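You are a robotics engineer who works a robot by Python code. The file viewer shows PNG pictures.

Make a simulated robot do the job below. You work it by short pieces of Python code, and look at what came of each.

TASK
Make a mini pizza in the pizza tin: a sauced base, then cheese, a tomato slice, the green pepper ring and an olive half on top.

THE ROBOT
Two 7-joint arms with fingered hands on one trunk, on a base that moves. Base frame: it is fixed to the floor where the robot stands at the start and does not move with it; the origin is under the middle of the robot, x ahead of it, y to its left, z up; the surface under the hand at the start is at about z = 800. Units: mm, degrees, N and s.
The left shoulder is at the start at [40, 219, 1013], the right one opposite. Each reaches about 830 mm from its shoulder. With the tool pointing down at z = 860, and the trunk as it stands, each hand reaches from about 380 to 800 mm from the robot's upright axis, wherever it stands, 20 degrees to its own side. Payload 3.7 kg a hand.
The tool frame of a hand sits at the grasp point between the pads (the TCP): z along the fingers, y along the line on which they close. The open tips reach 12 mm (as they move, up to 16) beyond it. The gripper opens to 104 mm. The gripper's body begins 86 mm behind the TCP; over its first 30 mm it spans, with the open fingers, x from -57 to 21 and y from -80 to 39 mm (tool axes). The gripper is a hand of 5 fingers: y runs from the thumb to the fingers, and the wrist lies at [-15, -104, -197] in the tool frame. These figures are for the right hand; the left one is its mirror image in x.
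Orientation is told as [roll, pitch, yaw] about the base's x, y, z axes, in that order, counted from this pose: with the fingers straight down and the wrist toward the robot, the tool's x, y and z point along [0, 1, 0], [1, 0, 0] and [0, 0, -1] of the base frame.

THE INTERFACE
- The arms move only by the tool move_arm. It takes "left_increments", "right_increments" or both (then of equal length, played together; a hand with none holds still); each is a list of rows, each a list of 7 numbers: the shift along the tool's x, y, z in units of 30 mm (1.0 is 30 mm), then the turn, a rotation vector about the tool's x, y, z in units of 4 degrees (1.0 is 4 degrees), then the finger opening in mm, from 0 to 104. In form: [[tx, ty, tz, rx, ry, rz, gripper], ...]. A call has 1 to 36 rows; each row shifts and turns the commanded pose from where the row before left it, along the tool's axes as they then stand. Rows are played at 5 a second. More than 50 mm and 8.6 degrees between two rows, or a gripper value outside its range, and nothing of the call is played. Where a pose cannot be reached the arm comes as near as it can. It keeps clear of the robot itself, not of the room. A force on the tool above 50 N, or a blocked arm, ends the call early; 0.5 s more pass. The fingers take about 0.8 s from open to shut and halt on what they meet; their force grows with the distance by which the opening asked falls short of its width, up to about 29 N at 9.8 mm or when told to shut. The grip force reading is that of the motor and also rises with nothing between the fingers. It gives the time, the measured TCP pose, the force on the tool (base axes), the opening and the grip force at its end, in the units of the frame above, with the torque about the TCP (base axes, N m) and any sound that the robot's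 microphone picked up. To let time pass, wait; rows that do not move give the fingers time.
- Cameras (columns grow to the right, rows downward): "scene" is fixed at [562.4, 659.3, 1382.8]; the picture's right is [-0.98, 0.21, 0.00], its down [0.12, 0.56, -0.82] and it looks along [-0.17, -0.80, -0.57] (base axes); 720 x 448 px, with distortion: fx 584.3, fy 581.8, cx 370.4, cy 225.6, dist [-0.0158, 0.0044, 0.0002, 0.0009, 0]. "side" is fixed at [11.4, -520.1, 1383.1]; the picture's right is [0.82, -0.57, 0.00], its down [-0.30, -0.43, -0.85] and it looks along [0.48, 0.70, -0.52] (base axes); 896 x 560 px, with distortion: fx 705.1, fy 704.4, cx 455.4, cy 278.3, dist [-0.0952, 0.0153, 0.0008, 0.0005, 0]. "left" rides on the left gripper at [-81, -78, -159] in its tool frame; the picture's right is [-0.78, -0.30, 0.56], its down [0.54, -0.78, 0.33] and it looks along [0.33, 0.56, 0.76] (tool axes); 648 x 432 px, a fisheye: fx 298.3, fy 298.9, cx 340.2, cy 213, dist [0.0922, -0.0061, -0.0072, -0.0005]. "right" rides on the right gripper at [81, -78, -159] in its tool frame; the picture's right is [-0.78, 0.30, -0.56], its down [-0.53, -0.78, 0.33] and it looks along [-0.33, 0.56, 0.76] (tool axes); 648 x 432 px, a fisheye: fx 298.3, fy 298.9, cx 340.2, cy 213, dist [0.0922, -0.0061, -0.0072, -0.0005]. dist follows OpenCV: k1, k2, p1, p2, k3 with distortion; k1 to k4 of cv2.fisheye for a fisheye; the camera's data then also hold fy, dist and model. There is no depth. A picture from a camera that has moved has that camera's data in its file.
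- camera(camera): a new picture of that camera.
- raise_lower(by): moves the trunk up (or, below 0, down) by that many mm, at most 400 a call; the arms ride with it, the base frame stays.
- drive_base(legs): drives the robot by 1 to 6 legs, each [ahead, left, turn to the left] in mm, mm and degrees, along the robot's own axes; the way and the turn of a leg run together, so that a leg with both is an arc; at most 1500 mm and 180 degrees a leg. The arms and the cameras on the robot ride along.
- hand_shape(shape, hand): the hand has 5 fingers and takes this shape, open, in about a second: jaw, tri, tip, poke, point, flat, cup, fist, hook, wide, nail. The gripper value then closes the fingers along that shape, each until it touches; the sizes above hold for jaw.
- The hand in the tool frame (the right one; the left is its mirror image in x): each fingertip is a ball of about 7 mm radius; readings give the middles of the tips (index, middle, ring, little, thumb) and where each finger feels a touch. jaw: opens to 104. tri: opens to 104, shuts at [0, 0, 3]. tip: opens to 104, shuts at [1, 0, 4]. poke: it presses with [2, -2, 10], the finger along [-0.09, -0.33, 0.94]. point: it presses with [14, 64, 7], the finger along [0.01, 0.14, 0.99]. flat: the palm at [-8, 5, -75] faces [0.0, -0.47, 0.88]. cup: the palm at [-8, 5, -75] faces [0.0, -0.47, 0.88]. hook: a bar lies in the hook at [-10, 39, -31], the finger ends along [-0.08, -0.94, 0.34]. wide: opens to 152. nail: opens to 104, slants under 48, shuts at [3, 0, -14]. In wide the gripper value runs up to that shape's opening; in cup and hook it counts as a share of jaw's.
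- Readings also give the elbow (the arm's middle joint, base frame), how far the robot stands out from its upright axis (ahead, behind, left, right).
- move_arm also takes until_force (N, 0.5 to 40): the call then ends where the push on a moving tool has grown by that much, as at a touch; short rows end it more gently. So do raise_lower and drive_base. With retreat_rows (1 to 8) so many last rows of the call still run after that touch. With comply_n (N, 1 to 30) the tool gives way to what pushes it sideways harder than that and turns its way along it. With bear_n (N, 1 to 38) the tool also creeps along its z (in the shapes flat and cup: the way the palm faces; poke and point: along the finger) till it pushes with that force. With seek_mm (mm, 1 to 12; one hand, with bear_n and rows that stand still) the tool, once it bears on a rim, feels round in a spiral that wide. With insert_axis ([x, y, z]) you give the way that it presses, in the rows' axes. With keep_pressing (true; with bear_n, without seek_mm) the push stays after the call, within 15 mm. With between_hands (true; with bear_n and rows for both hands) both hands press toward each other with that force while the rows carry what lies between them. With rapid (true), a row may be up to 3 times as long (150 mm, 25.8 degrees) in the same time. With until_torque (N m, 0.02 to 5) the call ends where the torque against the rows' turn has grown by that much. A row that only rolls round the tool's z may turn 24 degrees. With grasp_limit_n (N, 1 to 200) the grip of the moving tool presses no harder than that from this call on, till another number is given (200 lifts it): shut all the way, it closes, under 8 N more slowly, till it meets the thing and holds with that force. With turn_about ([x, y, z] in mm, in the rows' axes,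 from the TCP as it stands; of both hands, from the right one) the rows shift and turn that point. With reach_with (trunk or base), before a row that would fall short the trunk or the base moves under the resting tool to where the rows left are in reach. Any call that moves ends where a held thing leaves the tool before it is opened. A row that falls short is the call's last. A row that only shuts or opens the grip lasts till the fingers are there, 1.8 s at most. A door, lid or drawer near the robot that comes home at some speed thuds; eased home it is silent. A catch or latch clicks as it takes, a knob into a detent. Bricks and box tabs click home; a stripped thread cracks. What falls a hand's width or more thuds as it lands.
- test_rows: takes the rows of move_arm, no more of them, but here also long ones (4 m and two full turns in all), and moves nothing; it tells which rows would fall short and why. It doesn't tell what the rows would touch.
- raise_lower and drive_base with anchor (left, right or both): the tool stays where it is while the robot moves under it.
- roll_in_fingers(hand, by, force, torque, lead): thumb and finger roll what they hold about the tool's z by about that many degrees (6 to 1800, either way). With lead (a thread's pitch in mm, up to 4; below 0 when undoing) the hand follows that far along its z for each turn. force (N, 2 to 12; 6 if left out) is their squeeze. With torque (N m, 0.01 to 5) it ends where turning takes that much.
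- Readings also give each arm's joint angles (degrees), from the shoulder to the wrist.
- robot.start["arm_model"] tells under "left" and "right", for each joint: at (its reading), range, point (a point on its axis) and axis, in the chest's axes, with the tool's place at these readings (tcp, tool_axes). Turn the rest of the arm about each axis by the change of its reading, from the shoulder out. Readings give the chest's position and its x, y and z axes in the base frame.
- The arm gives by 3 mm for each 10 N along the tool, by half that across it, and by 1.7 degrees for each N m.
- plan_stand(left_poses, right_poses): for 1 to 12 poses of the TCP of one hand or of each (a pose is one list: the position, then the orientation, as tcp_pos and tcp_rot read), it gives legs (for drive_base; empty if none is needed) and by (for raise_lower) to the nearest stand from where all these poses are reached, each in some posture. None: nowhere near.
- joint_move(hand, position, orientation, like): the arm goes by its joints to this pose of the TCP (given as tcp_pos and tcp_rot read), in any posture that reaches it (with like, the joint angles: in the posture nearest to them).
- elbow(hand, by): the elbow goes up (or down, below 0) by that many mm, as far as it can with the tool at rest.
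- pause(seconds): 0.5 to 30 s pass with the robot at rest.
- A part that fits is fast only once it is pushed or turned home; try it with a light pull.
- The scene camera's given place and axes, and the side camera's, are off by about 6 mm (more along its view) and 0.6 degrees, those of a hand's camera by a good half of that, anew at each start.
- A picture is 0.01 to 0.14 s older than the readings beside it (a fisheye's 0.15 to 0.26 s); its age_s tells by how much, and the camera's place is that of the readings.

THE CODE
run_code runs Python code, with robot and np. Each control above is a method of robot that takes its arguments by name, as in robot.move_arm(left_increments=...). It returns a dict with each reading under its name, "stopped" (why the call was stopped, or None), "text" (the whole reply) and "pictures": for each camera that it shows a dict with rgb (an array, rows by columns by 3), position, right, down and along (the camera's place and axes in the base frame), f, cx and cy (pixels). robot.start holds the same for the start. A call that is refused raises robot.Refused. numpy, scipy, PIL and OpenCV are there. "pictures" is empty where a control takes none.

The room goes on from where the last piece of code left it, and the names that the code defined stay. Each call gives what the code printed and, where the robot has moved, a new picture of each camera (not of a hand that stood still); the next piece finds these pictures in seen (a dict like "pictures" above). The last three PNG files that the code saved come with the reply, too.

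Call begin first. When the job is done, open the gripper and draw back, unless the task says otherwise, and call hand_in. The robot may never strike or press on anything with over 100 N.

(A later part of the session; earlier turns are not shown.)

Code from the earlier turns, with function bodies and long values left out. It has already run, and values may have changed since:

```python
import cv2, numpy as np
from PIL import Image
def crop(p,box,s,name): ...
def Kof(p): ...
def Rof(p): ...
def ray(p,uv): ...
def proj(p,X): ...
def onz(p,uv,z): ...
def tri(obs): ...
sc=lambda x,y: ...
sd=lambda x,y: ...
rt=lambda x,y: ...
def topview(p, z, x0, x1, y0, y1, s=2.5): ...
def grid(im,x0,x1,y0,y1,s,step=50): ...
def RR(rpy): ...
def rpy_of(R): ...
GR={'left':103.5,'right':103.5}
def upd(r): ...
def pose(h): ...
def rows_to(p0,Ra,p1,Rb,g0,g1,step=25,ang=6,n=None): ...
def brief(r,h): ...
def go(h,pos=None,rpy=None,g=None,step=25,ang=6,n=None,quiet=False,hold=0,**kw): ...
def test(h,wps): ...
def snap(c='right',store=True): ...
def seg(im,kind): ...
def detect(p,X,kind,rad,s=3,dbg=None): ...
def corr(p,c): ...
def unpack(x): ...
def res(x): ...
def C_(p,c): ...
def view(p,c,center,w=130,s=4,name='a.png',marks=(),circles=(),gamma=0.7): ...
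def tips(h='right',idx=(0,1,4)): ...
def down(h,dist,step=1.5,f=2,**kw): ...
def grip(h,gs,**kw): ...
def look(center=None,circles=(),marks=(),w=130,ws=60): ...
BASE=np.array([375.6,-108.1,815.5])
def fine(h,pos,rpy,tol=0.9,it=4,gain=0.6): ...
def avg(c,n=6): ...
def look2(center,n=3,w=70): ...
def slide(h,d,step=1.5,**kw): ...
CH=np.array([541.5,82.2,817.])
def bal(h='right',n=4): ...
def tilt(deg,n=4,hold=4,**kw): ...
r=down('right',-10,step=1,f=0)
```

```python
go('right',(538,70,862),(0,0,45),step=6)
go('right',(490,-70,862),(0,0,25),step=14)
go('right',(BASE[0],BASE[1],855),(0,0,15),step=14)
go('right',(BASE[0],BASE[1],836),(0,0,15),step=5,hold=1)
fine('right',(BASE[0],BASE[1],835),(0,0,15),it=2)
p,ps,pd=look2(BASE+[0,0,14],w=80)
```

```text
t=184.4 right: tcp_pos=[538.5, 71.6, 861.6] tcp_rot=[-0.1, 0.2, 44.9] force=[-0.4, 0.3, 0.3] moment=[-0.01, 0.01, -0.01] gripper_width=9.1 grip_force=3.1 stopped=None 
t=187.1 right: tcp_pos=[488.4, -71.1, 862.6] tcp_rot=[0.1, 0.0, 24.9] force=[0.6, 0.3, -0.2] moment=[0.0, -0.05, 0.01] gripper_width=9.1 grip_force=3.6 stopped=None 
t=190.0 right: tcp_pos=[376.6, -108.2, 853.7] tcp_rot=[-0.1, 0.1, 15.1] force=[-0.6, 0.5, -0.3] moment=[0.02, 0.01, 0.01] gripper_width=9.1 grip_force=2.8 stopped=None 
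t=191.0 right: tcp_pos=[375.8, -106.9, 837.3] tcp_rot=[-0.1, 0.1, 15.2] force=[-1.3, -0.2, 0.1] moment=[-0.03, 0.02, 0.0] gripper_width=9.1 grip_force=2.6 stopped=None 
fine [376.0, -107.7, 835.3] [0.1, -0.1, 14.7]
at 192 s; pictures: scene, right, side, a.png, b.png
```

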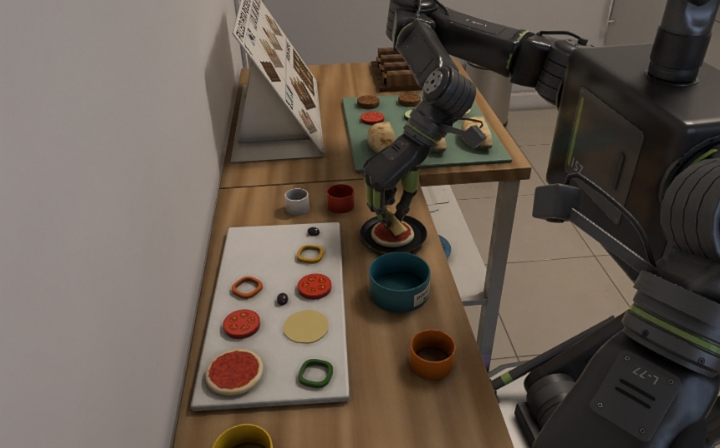

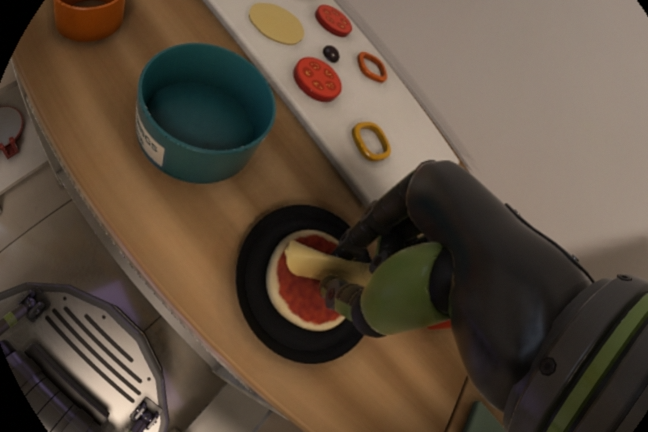

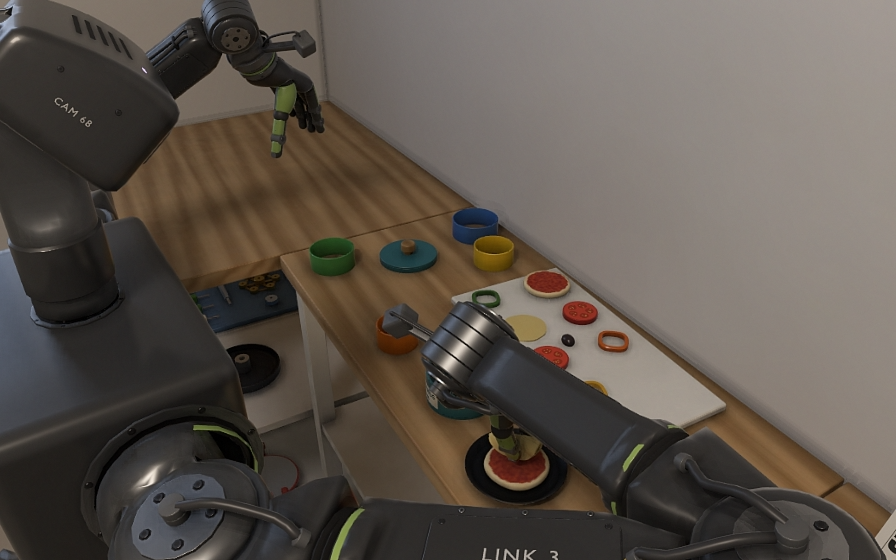

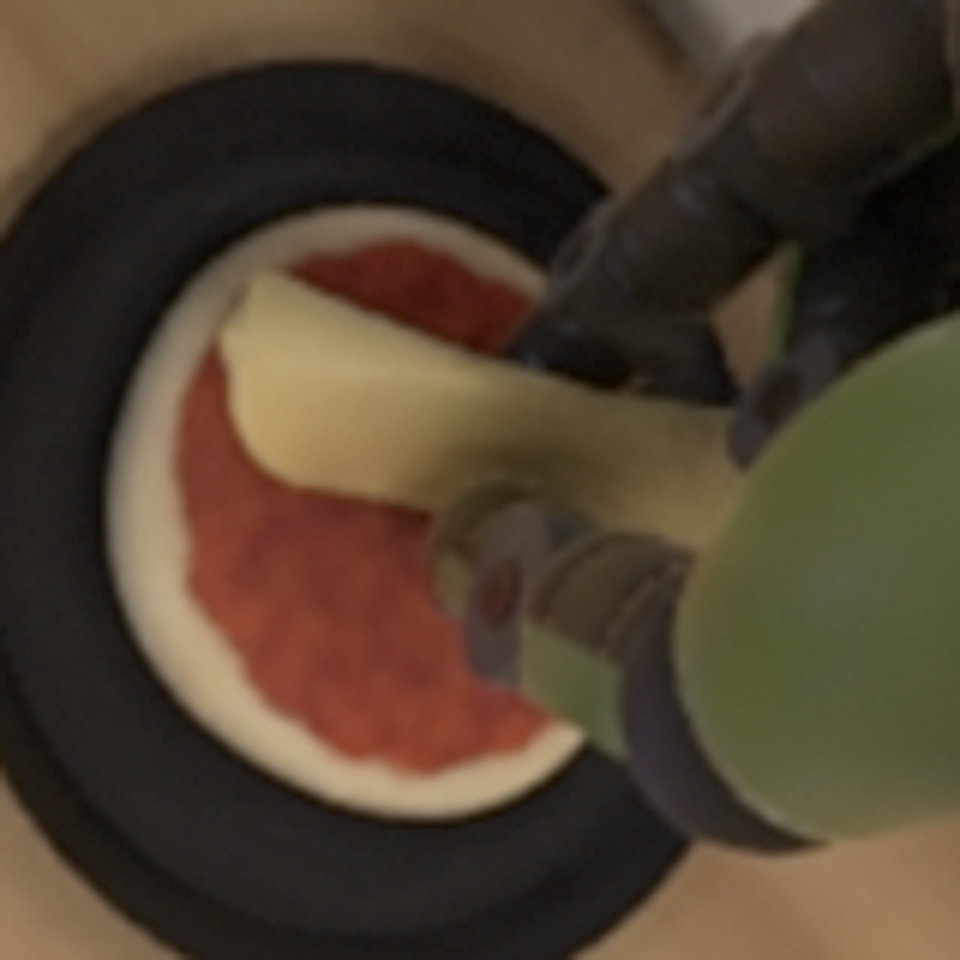

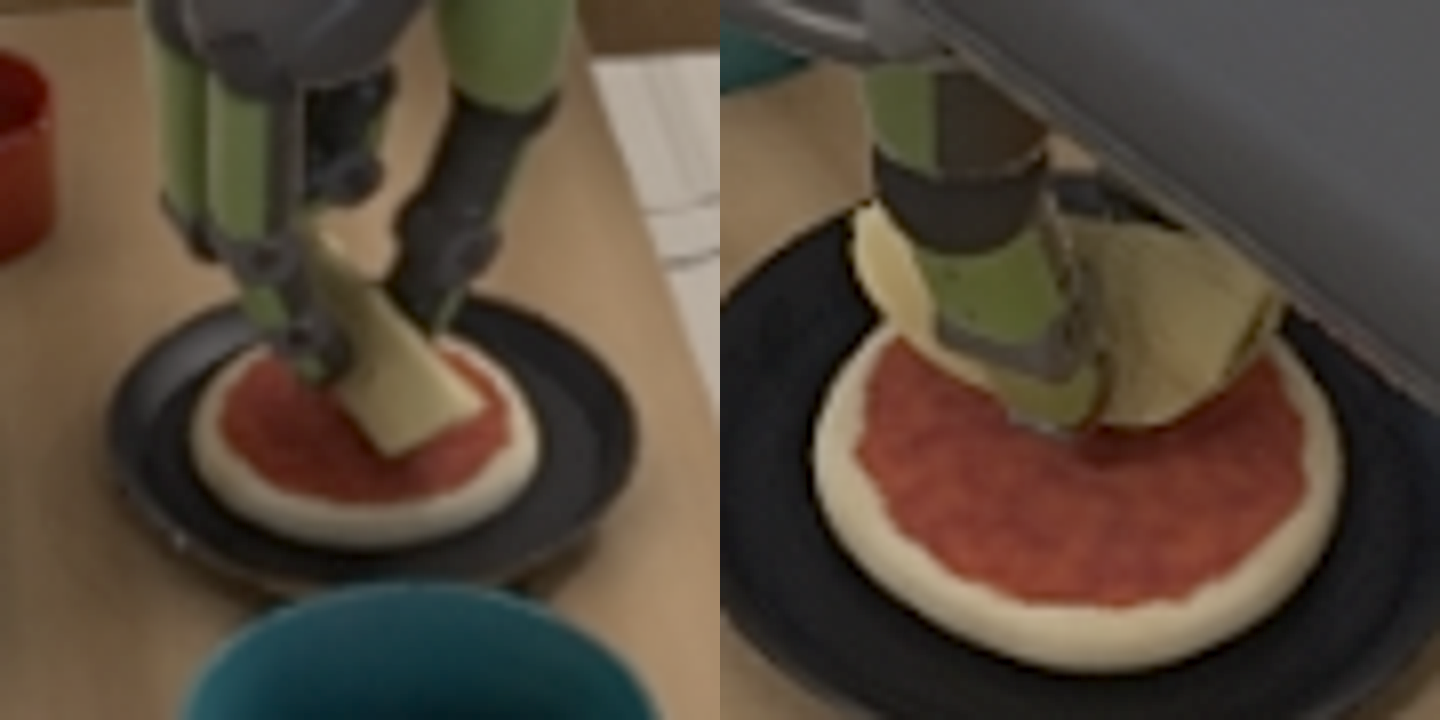

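```python
go('right',(376.2,-109.8,828),(0,0,15),step=1.5,hold=2)
r=grip('right',[6,9,12,15,18,21,24,24])
p,ps,pd=look2(BASE+[0,0,10],w=80)
```

```text
t=194.2 right: tcp_pos=[377.9, -110.2, 828.3] tcp_rot=[0.1, 0.0, 15.2] force=[-0.1, 1.0, 0.7] moment=[0.01, -0.07, -0.01] gripper_width=9.1 grip_force=2.5 stopped=None 
t=196.8 right: tcp_pos=[378.0, -110.2, 828.0] tcp_rot=[0.1, 0.0, 15.2] force=[0.3, -0.6, 0.2] moment=[0.01, 0.01, 0.01] gripper_width=20.6 grip_force=0.0 stopped=None 
[[0.1, 19.3, 4.4], [-8.6, -4.3, -47.1], [-25.2, -7.4, -56.5], [-36.5, -8.1, -62.3], [-0.1, -19.9, 3.1]]
at 197 s; pictures: scene, right, side, a.png, b.png
```

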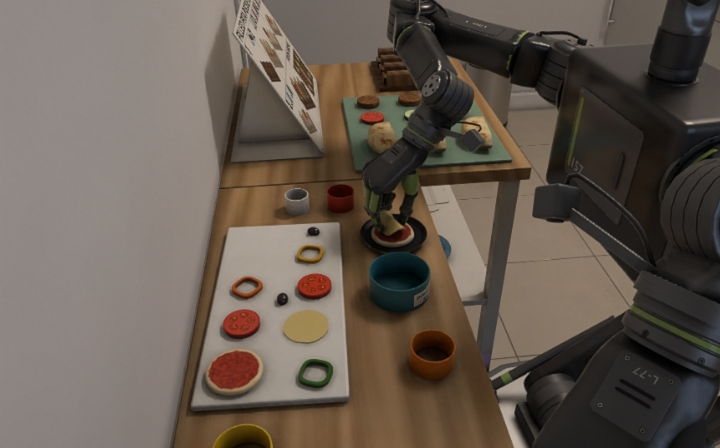

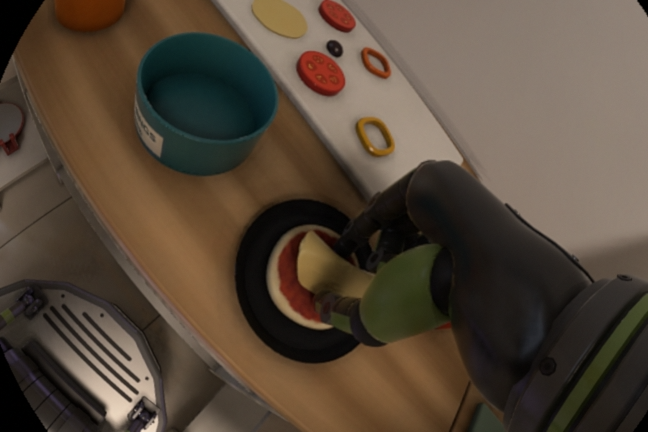

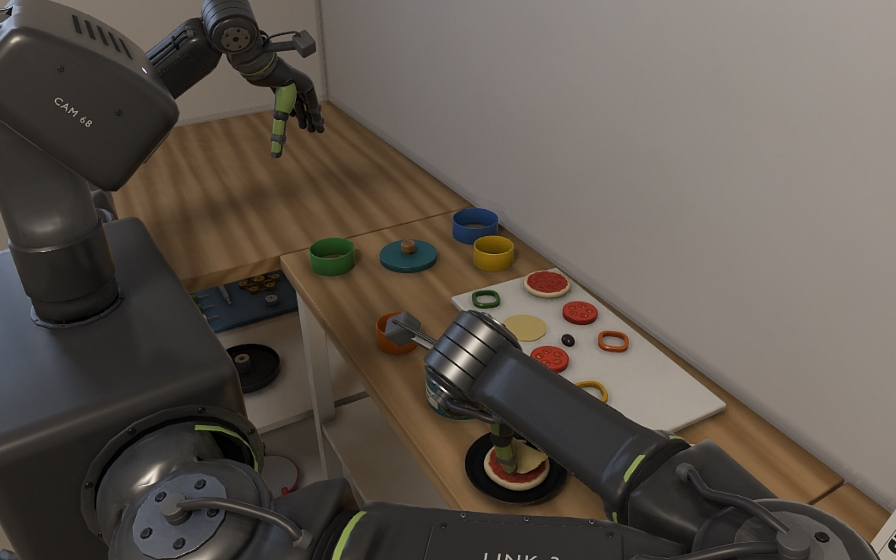

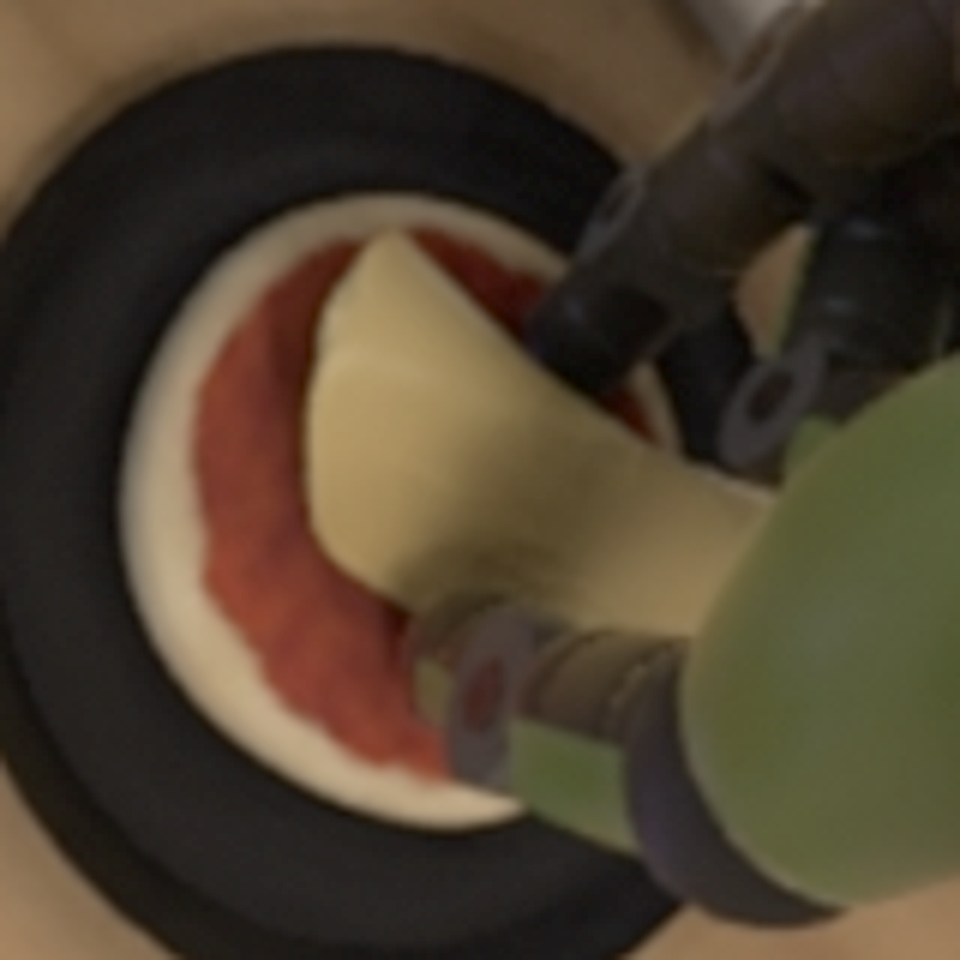

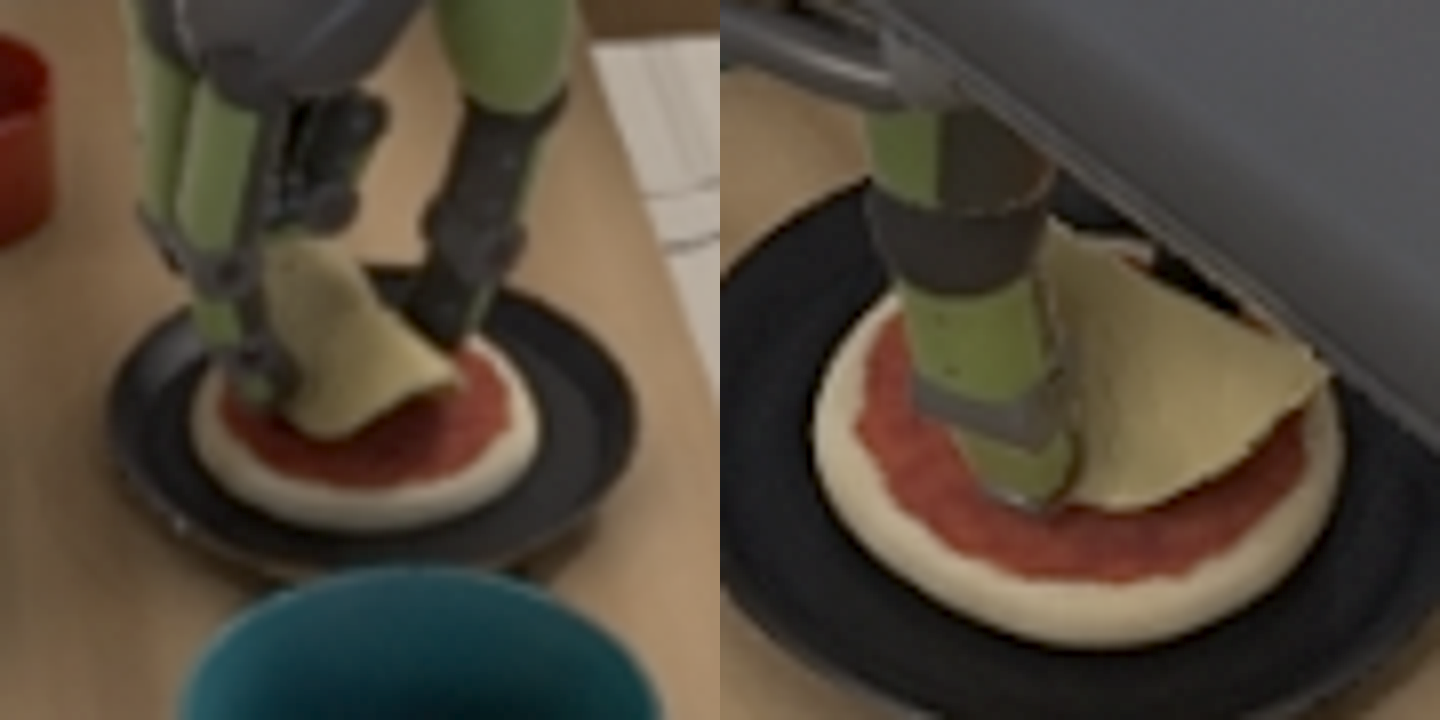

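```python
r=slide('right',(-2.3,3.5,0),step=1)
r=grip('right',[24,27,30,33,36,39,42,45,48,51,54,57,60,63,66,66])
p,ps,pd=look2(BASE+[0,0,5],w=80)
```

```text
t=198.6 right: tcp_pos=[372.9, -106.8, 829.5] tcp_rot=[0.1, 0.0, 15.2] force=[0.0, 0.7, 0.0] moment=[0.0, 0.03, -0.04] gripper_width=20.7 grip_force=0.0 stopped=None 
t=203.9 right: tcp_pos=[372.9, -106.9, 829.4] tcp_rot=[0.1, 0.0, 15.2] force=[0.6, 0.5, 0.5] moment=[0.0, -0.03, -0.01] gripper_width=68.5 grip_force=0.1 stopped=None 
[[0.6, 40.3, 4.8], [-9.2, -4.3, -47.8], [-25.2, -7.4, -56.5], [-36.5, -8.1, -62.3], [-0.5, -40.7, 2.9]]
at 204 s; pictures: scene, right, side, a.png, b.png
```

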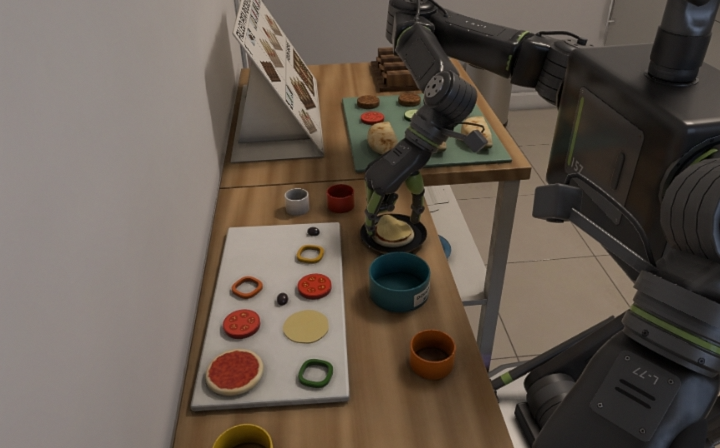

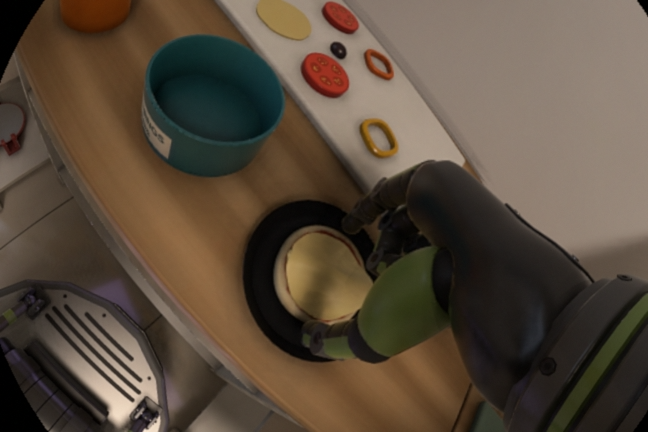

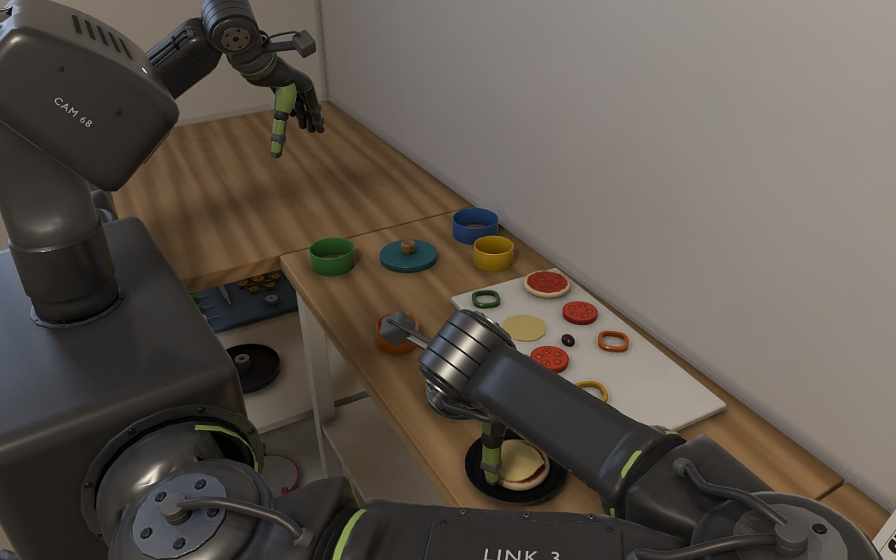

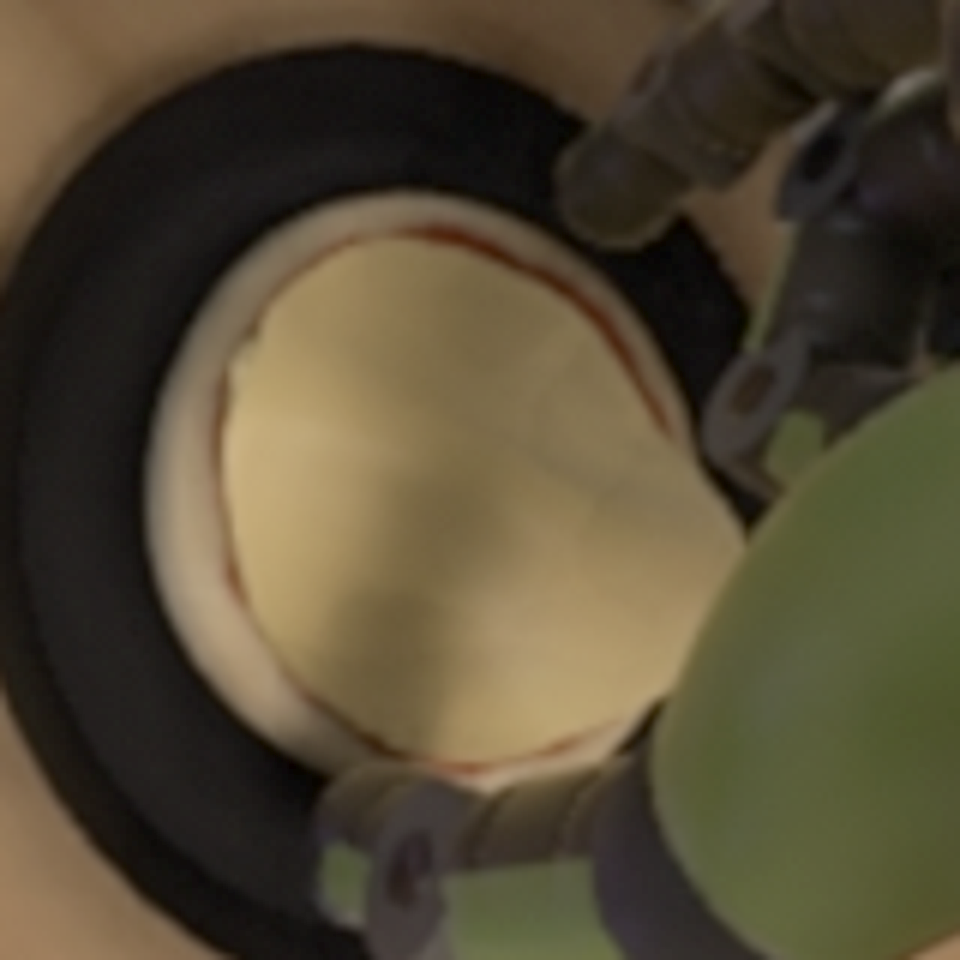

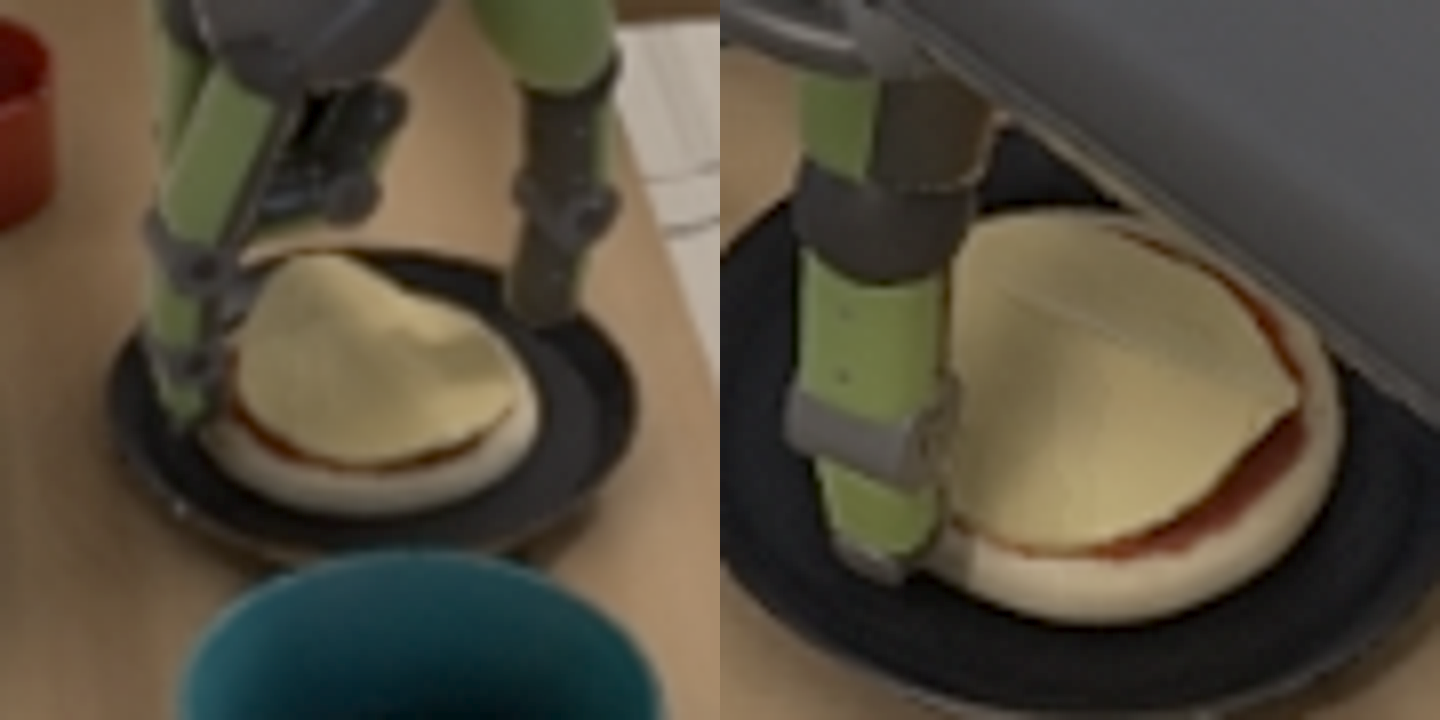

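```python
r=down('right',-25,step=4,f=0)
go('right',(400,-130,885),(0,0,15),step=12)
p,ps,pd=look2(BASE+[0,0,5],w=70)
robot.pause(seconds=10)
ps2=avg('scene',3); view(ps2,'scene',BASE+[0,0,5],w=45,s=8,name='c.png');
```

```text
t=206.3 right: tcp_pos=[373.1, -106.4, 852.2] tcp_rot=[0.1, 0.0, 15.2] force=[0.5, -0.2, -0.5] moment=[0.02, 0.03, -0.01] gripper_width=68.6 grip_force=0.0 stopped=None 
t=207.7 right: tcp_pos=[399.6, -128.6, 886.2] tcp_rot=[0.1, 0.0, 15.2] force=[0.0, 0.3, 0.8] moment=[0.0, 0.0, 0.02] gripper_width=68.6 grip_force=0.1 stopped=None
at 218 s; pictures: scene, right, side, a.png, b.png, c.png
```

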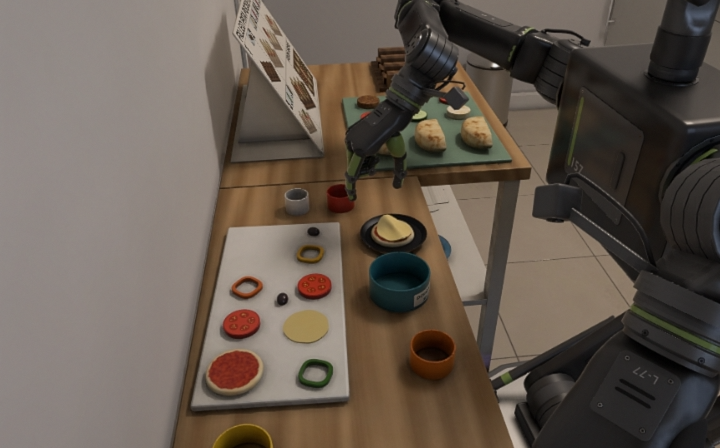

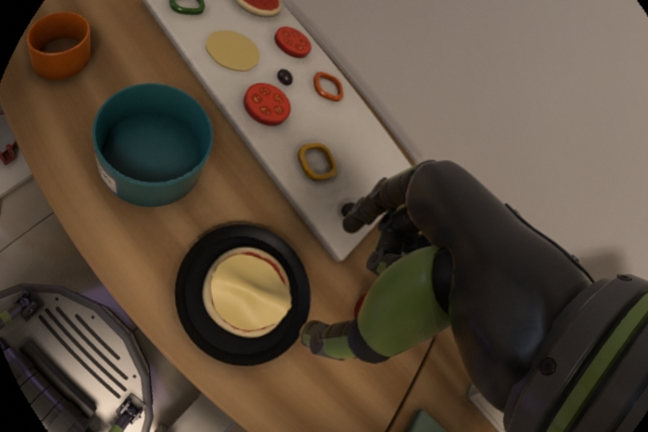

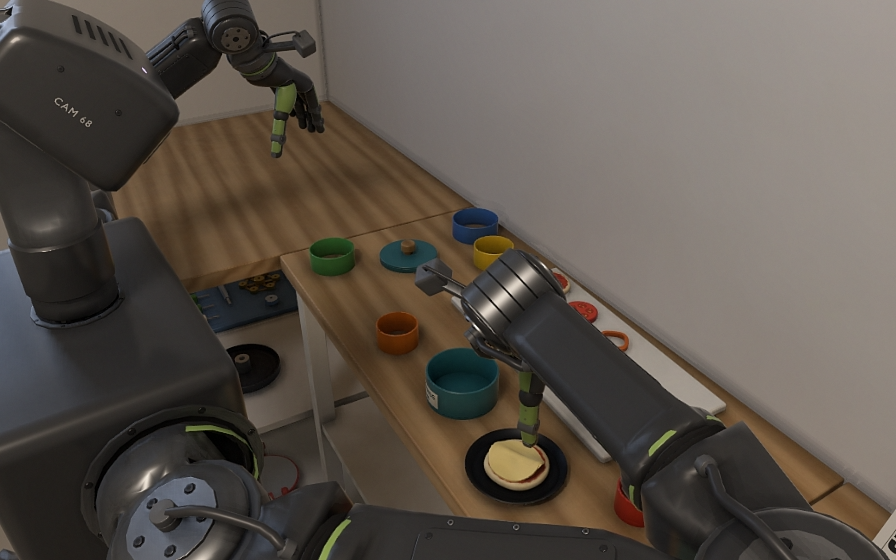

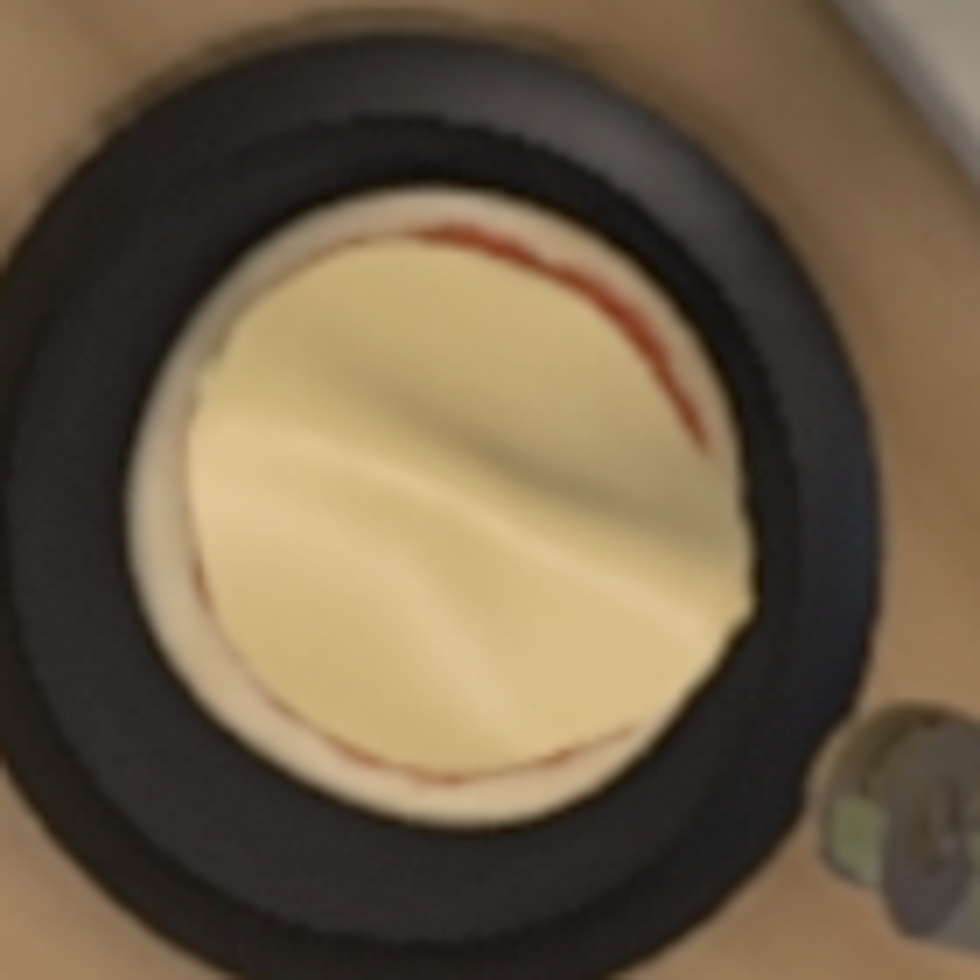

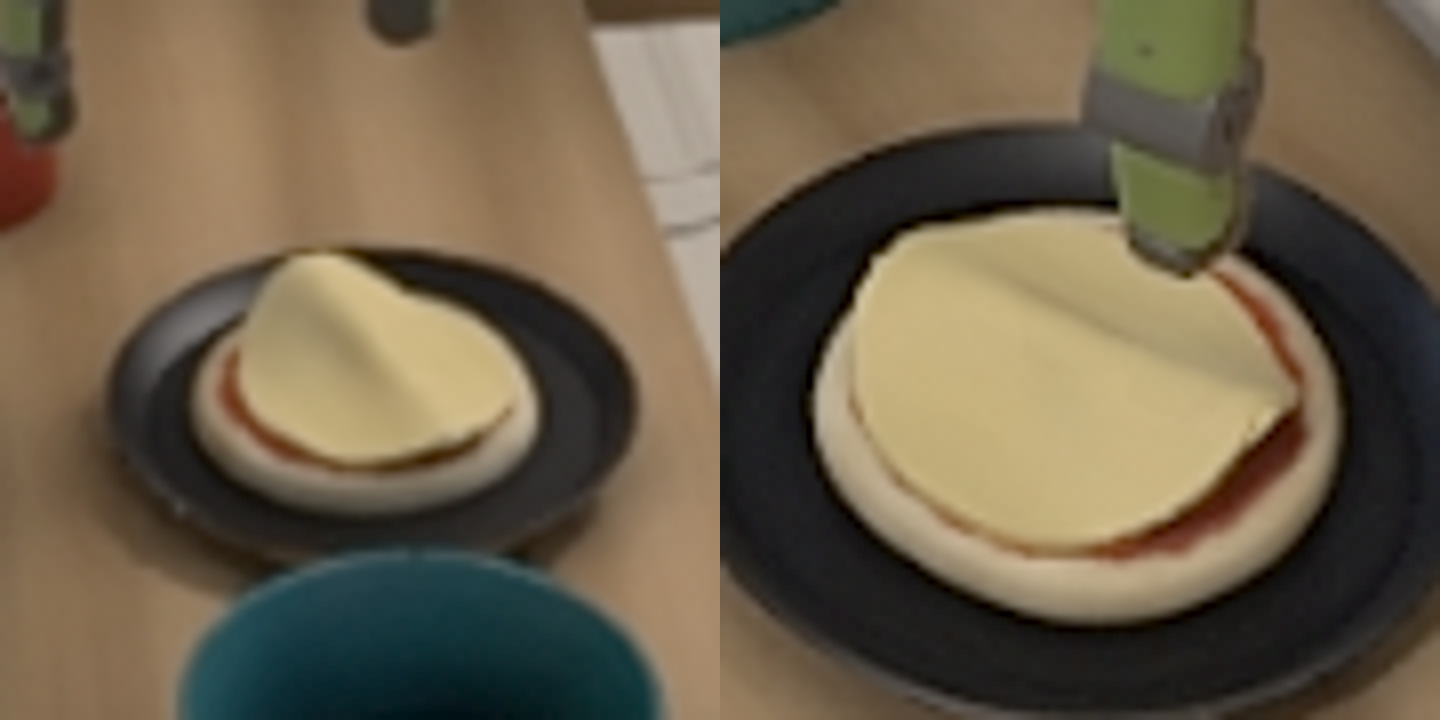

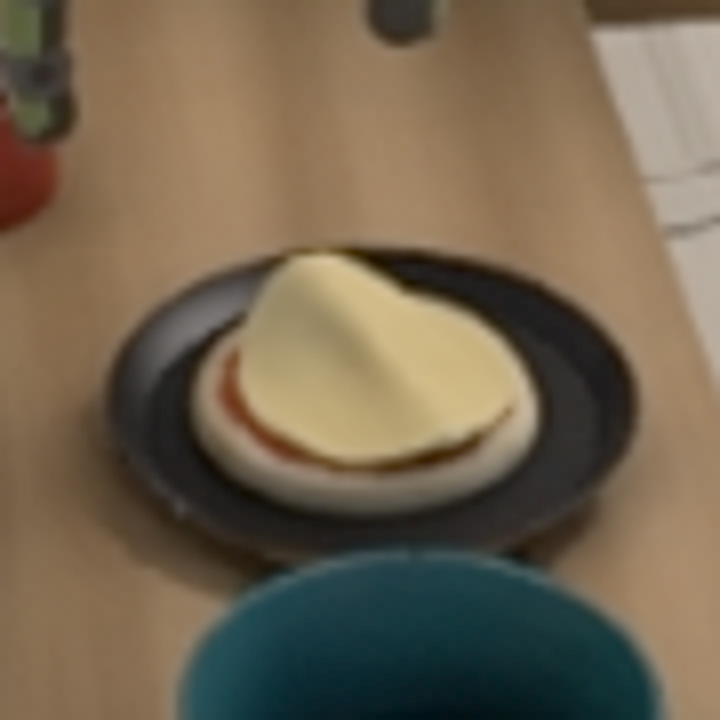

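```python
def uncrop(p,c,center,w,s,xy):
    uv=proj(C_(p,c),center)[0]; x0,y0=int(uv[0]-w),int(uv[1]-w); return ((xy[0]+.5)/s-.5+x0,(xy[1]+.5)/s-.5+y0)
cc=BASE+[0,0,5]
for a,b,c in [((322,255),(573,400),(748,600)),((440,432),(192,232),(200,390))]:
    print(tri([(C_(ps,'scene'),uncrop(ps,'scene',cc,45,8,a)),(C_(pd,'side'),uncrop(pd,'side',cc,45,8,b)),(C_(p,'right'),uncrop(p,'right',cc,70,7,c))]))
Image.fromarray(grid(topview(C_(p,'right'),820,325,425,-158,-58,9),325,425,-158,-58,9,step=10)).save('a.png')
```

```text
(array([ 382.72008498, -135.70279282,  832.58126703]), [[-2.5, -0.5], [-3.6, 0.7], [0.7, 0.6]])
(array([364.6930231 , -77.70314538, 824.41559967]), [[1.4, -0.3], [-3.0, 2.0], [4.7, -3.3]])
at 218 s; pictures: a.png
```

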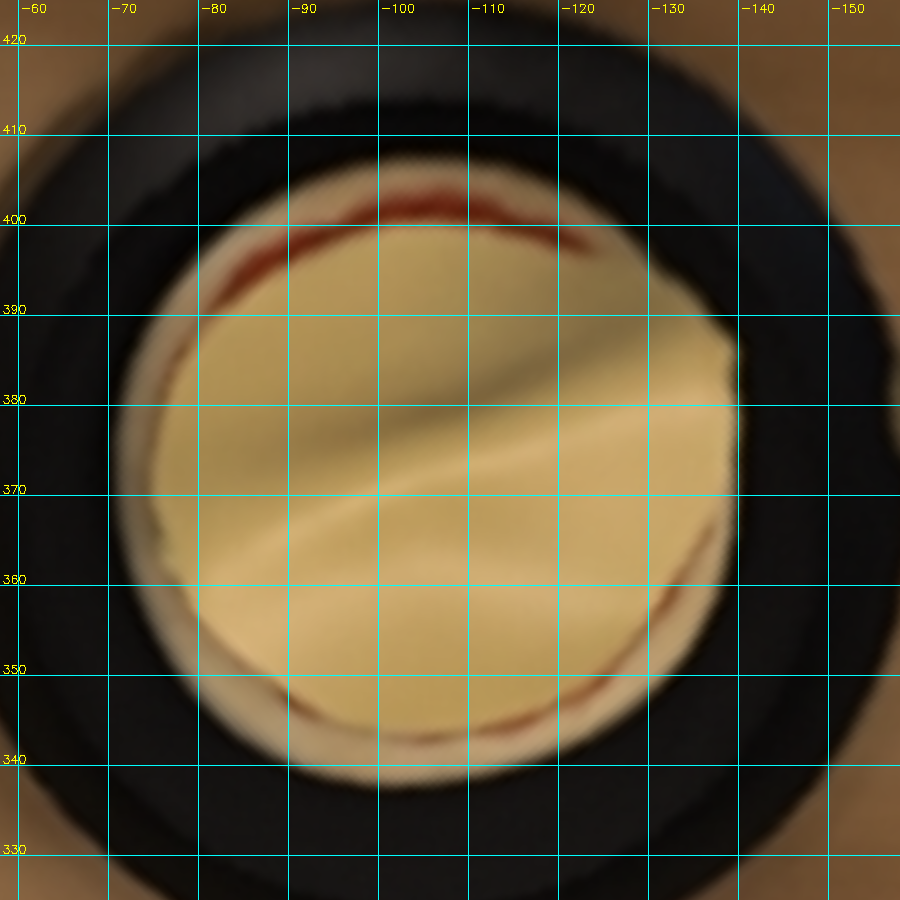

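```python
r=upd(robot.hand_shape(shape='poke',hand='right')); print(r['right_gripper_width'],r['right_fingertips'])
YAW=15
def at_tip(pt,off=(2,-2,10),rpy=(0,0,15)): return np.array(pt,float)-RR(rpy)@np.array(off,float)
go('right',at_tip((380,-126,850)),(0,0,15),step=10,hold=1)
go('right',at_tip((380,-126,833)),(0,0,15),step=4,hold=1)
fine('right',at_tip((380,-126,833)),(0,0,15),it=2)
print(np.round(tips(idx=(0,1,2,3,4)),1))
p,ps,pd=look2(BASE+[0,0,8],w=70)
```

```text
0.0 [[1.4, 3.9, 4.0], [-8.6, -3.1, -42.1], [-25.1, -8.2, -50.2], [-38.7, -8.3, -57.5], [11.0, -1.3, -37.7]]
t=221.1 right: tcp_pos=[382.4, -127.7, 860.8] tcp_rot=[0.1, 0.0, 14.6] force=[0.1, 0.5, -0.6] moment=[-0.02, 0.01, 0.03] gripper_width=0.0 grip_force=0.0 stopped=None 
t=222.5 right: tcp_pos=[383.7, -128.0, 842.5] tcp_rot=[-0.3, -0.4, 15.2] force=[-0.4, 0.3, 0.2] moment=[0.03, 0.03, -0.01] gripper_width=0.0 grip_force=0.0 stopped=None 
fine [382.3, -128.0, 843.1] [-0.2, 0.1, 15.2]
[[ 381.2 -126.3  840.5]
 [ 380.5 -137.6  889.1]
 [ 382.5 -153.5  898.2]
 [ 384.2 -166.4  904.7]
 [ 377.6 -122.8  884.5]]
at 224 s; pictures: scene, right, side, a.png, b.png
```

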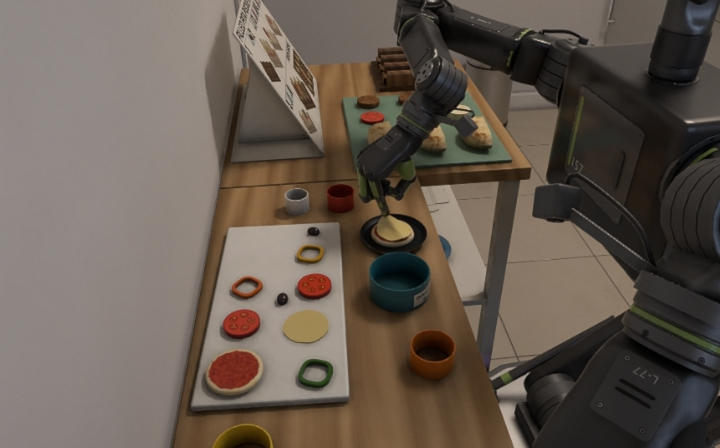

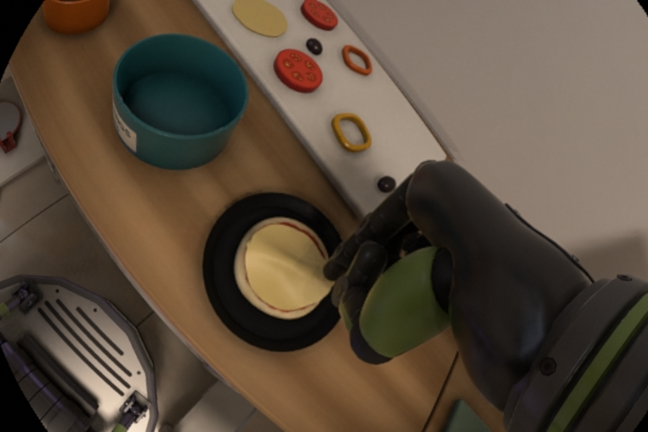

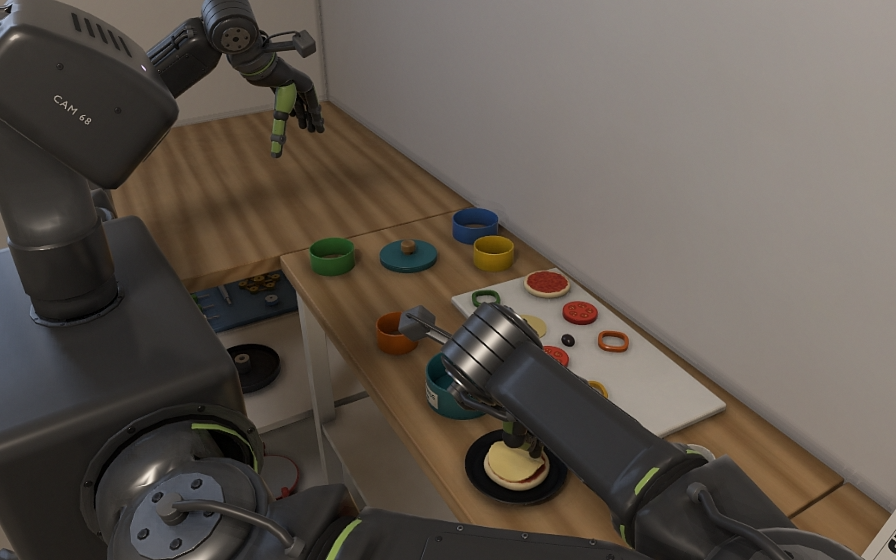

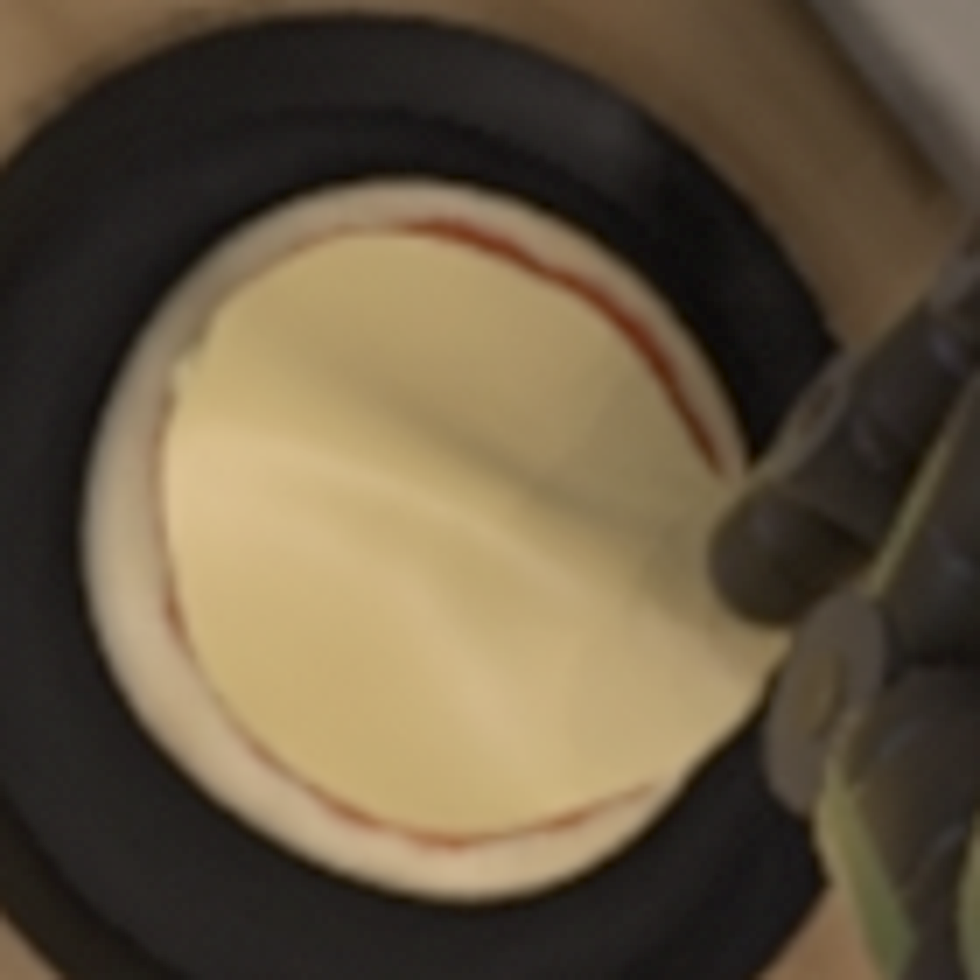

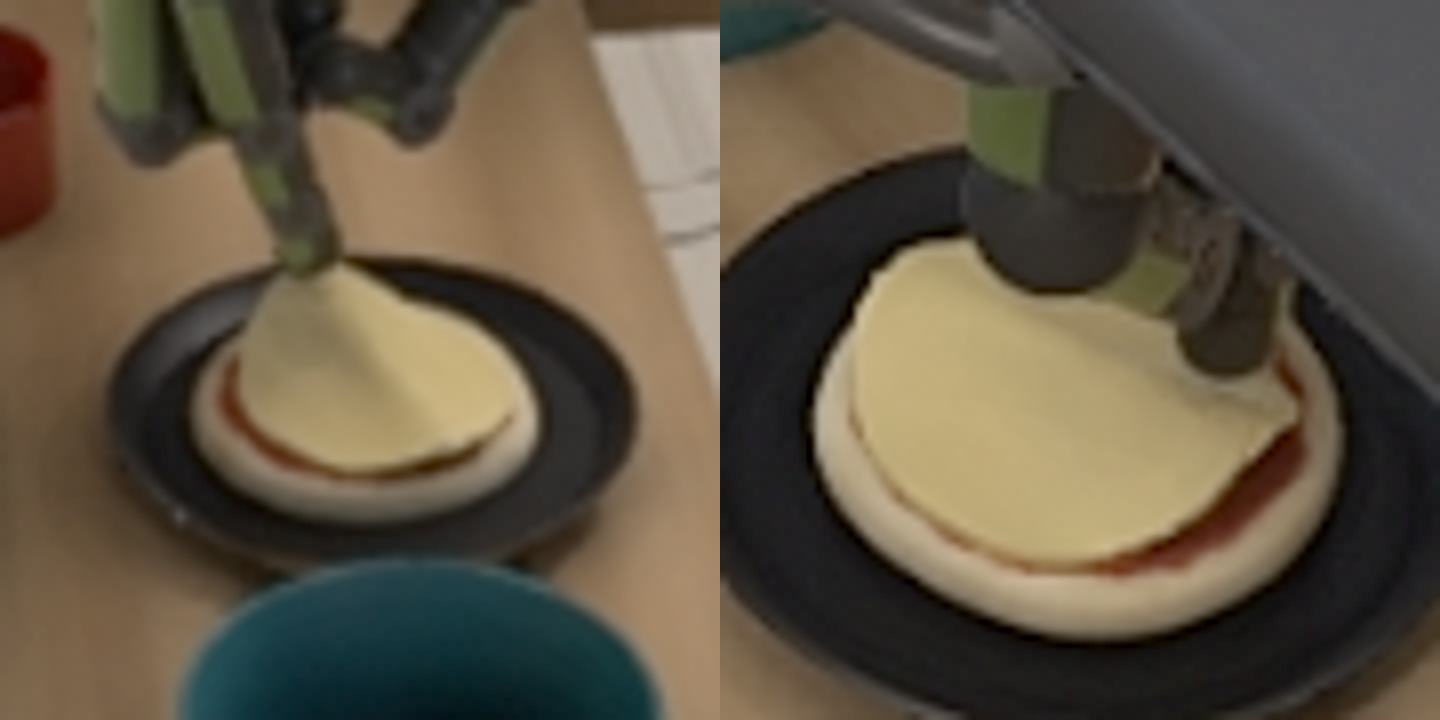

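```python
GR['right']=0.
r=slide('right',(-2,0,-2),step=1.5)
r=down('right',16,step=0.8,f=3)
r=upd(robot.pause(seconds=3)); brief(r,'right'); print(np.round(tips(idx=(0,)),1))
p,ps,pd=look2(BASE+[0,0,8],w=70)
```

```text
t=224.4 right: tcp_pos=[381.1, -126.7, 840.6] tcp_rot=[-0.2, 0.1, 15.2] force=[0.0, 0.6, 0.2] moment=[0.01, -0.01, -0.01] gripper_width=0.0 grip_force=0.0 stopped=None 
t=228.7 right: tcp_pos=[380.4, -128.4, 826.2] tcp_rot=[-0.2, 0.1, 15.2] force=[0.9, -0.4, 2.2] moment=[0.01, -0.02, -0.04] gripper_width=0.0 grip_force=0.1 stopped=None 
t=231.7 right: tcp_pos=[380.5, -128.5, 826.3] tcp_rot=[-0.2, 0.0, 15.2] force=[-0.7, 1.2, 2.0] moment=[0.02, 0.01, 0.02] gripper_width=0.0 grip_force=0.2 stopped=None 
[[ 382.8 -125.7  822.2]]
at 232 s; pictures: scene, right, side, a.png, b.png
```

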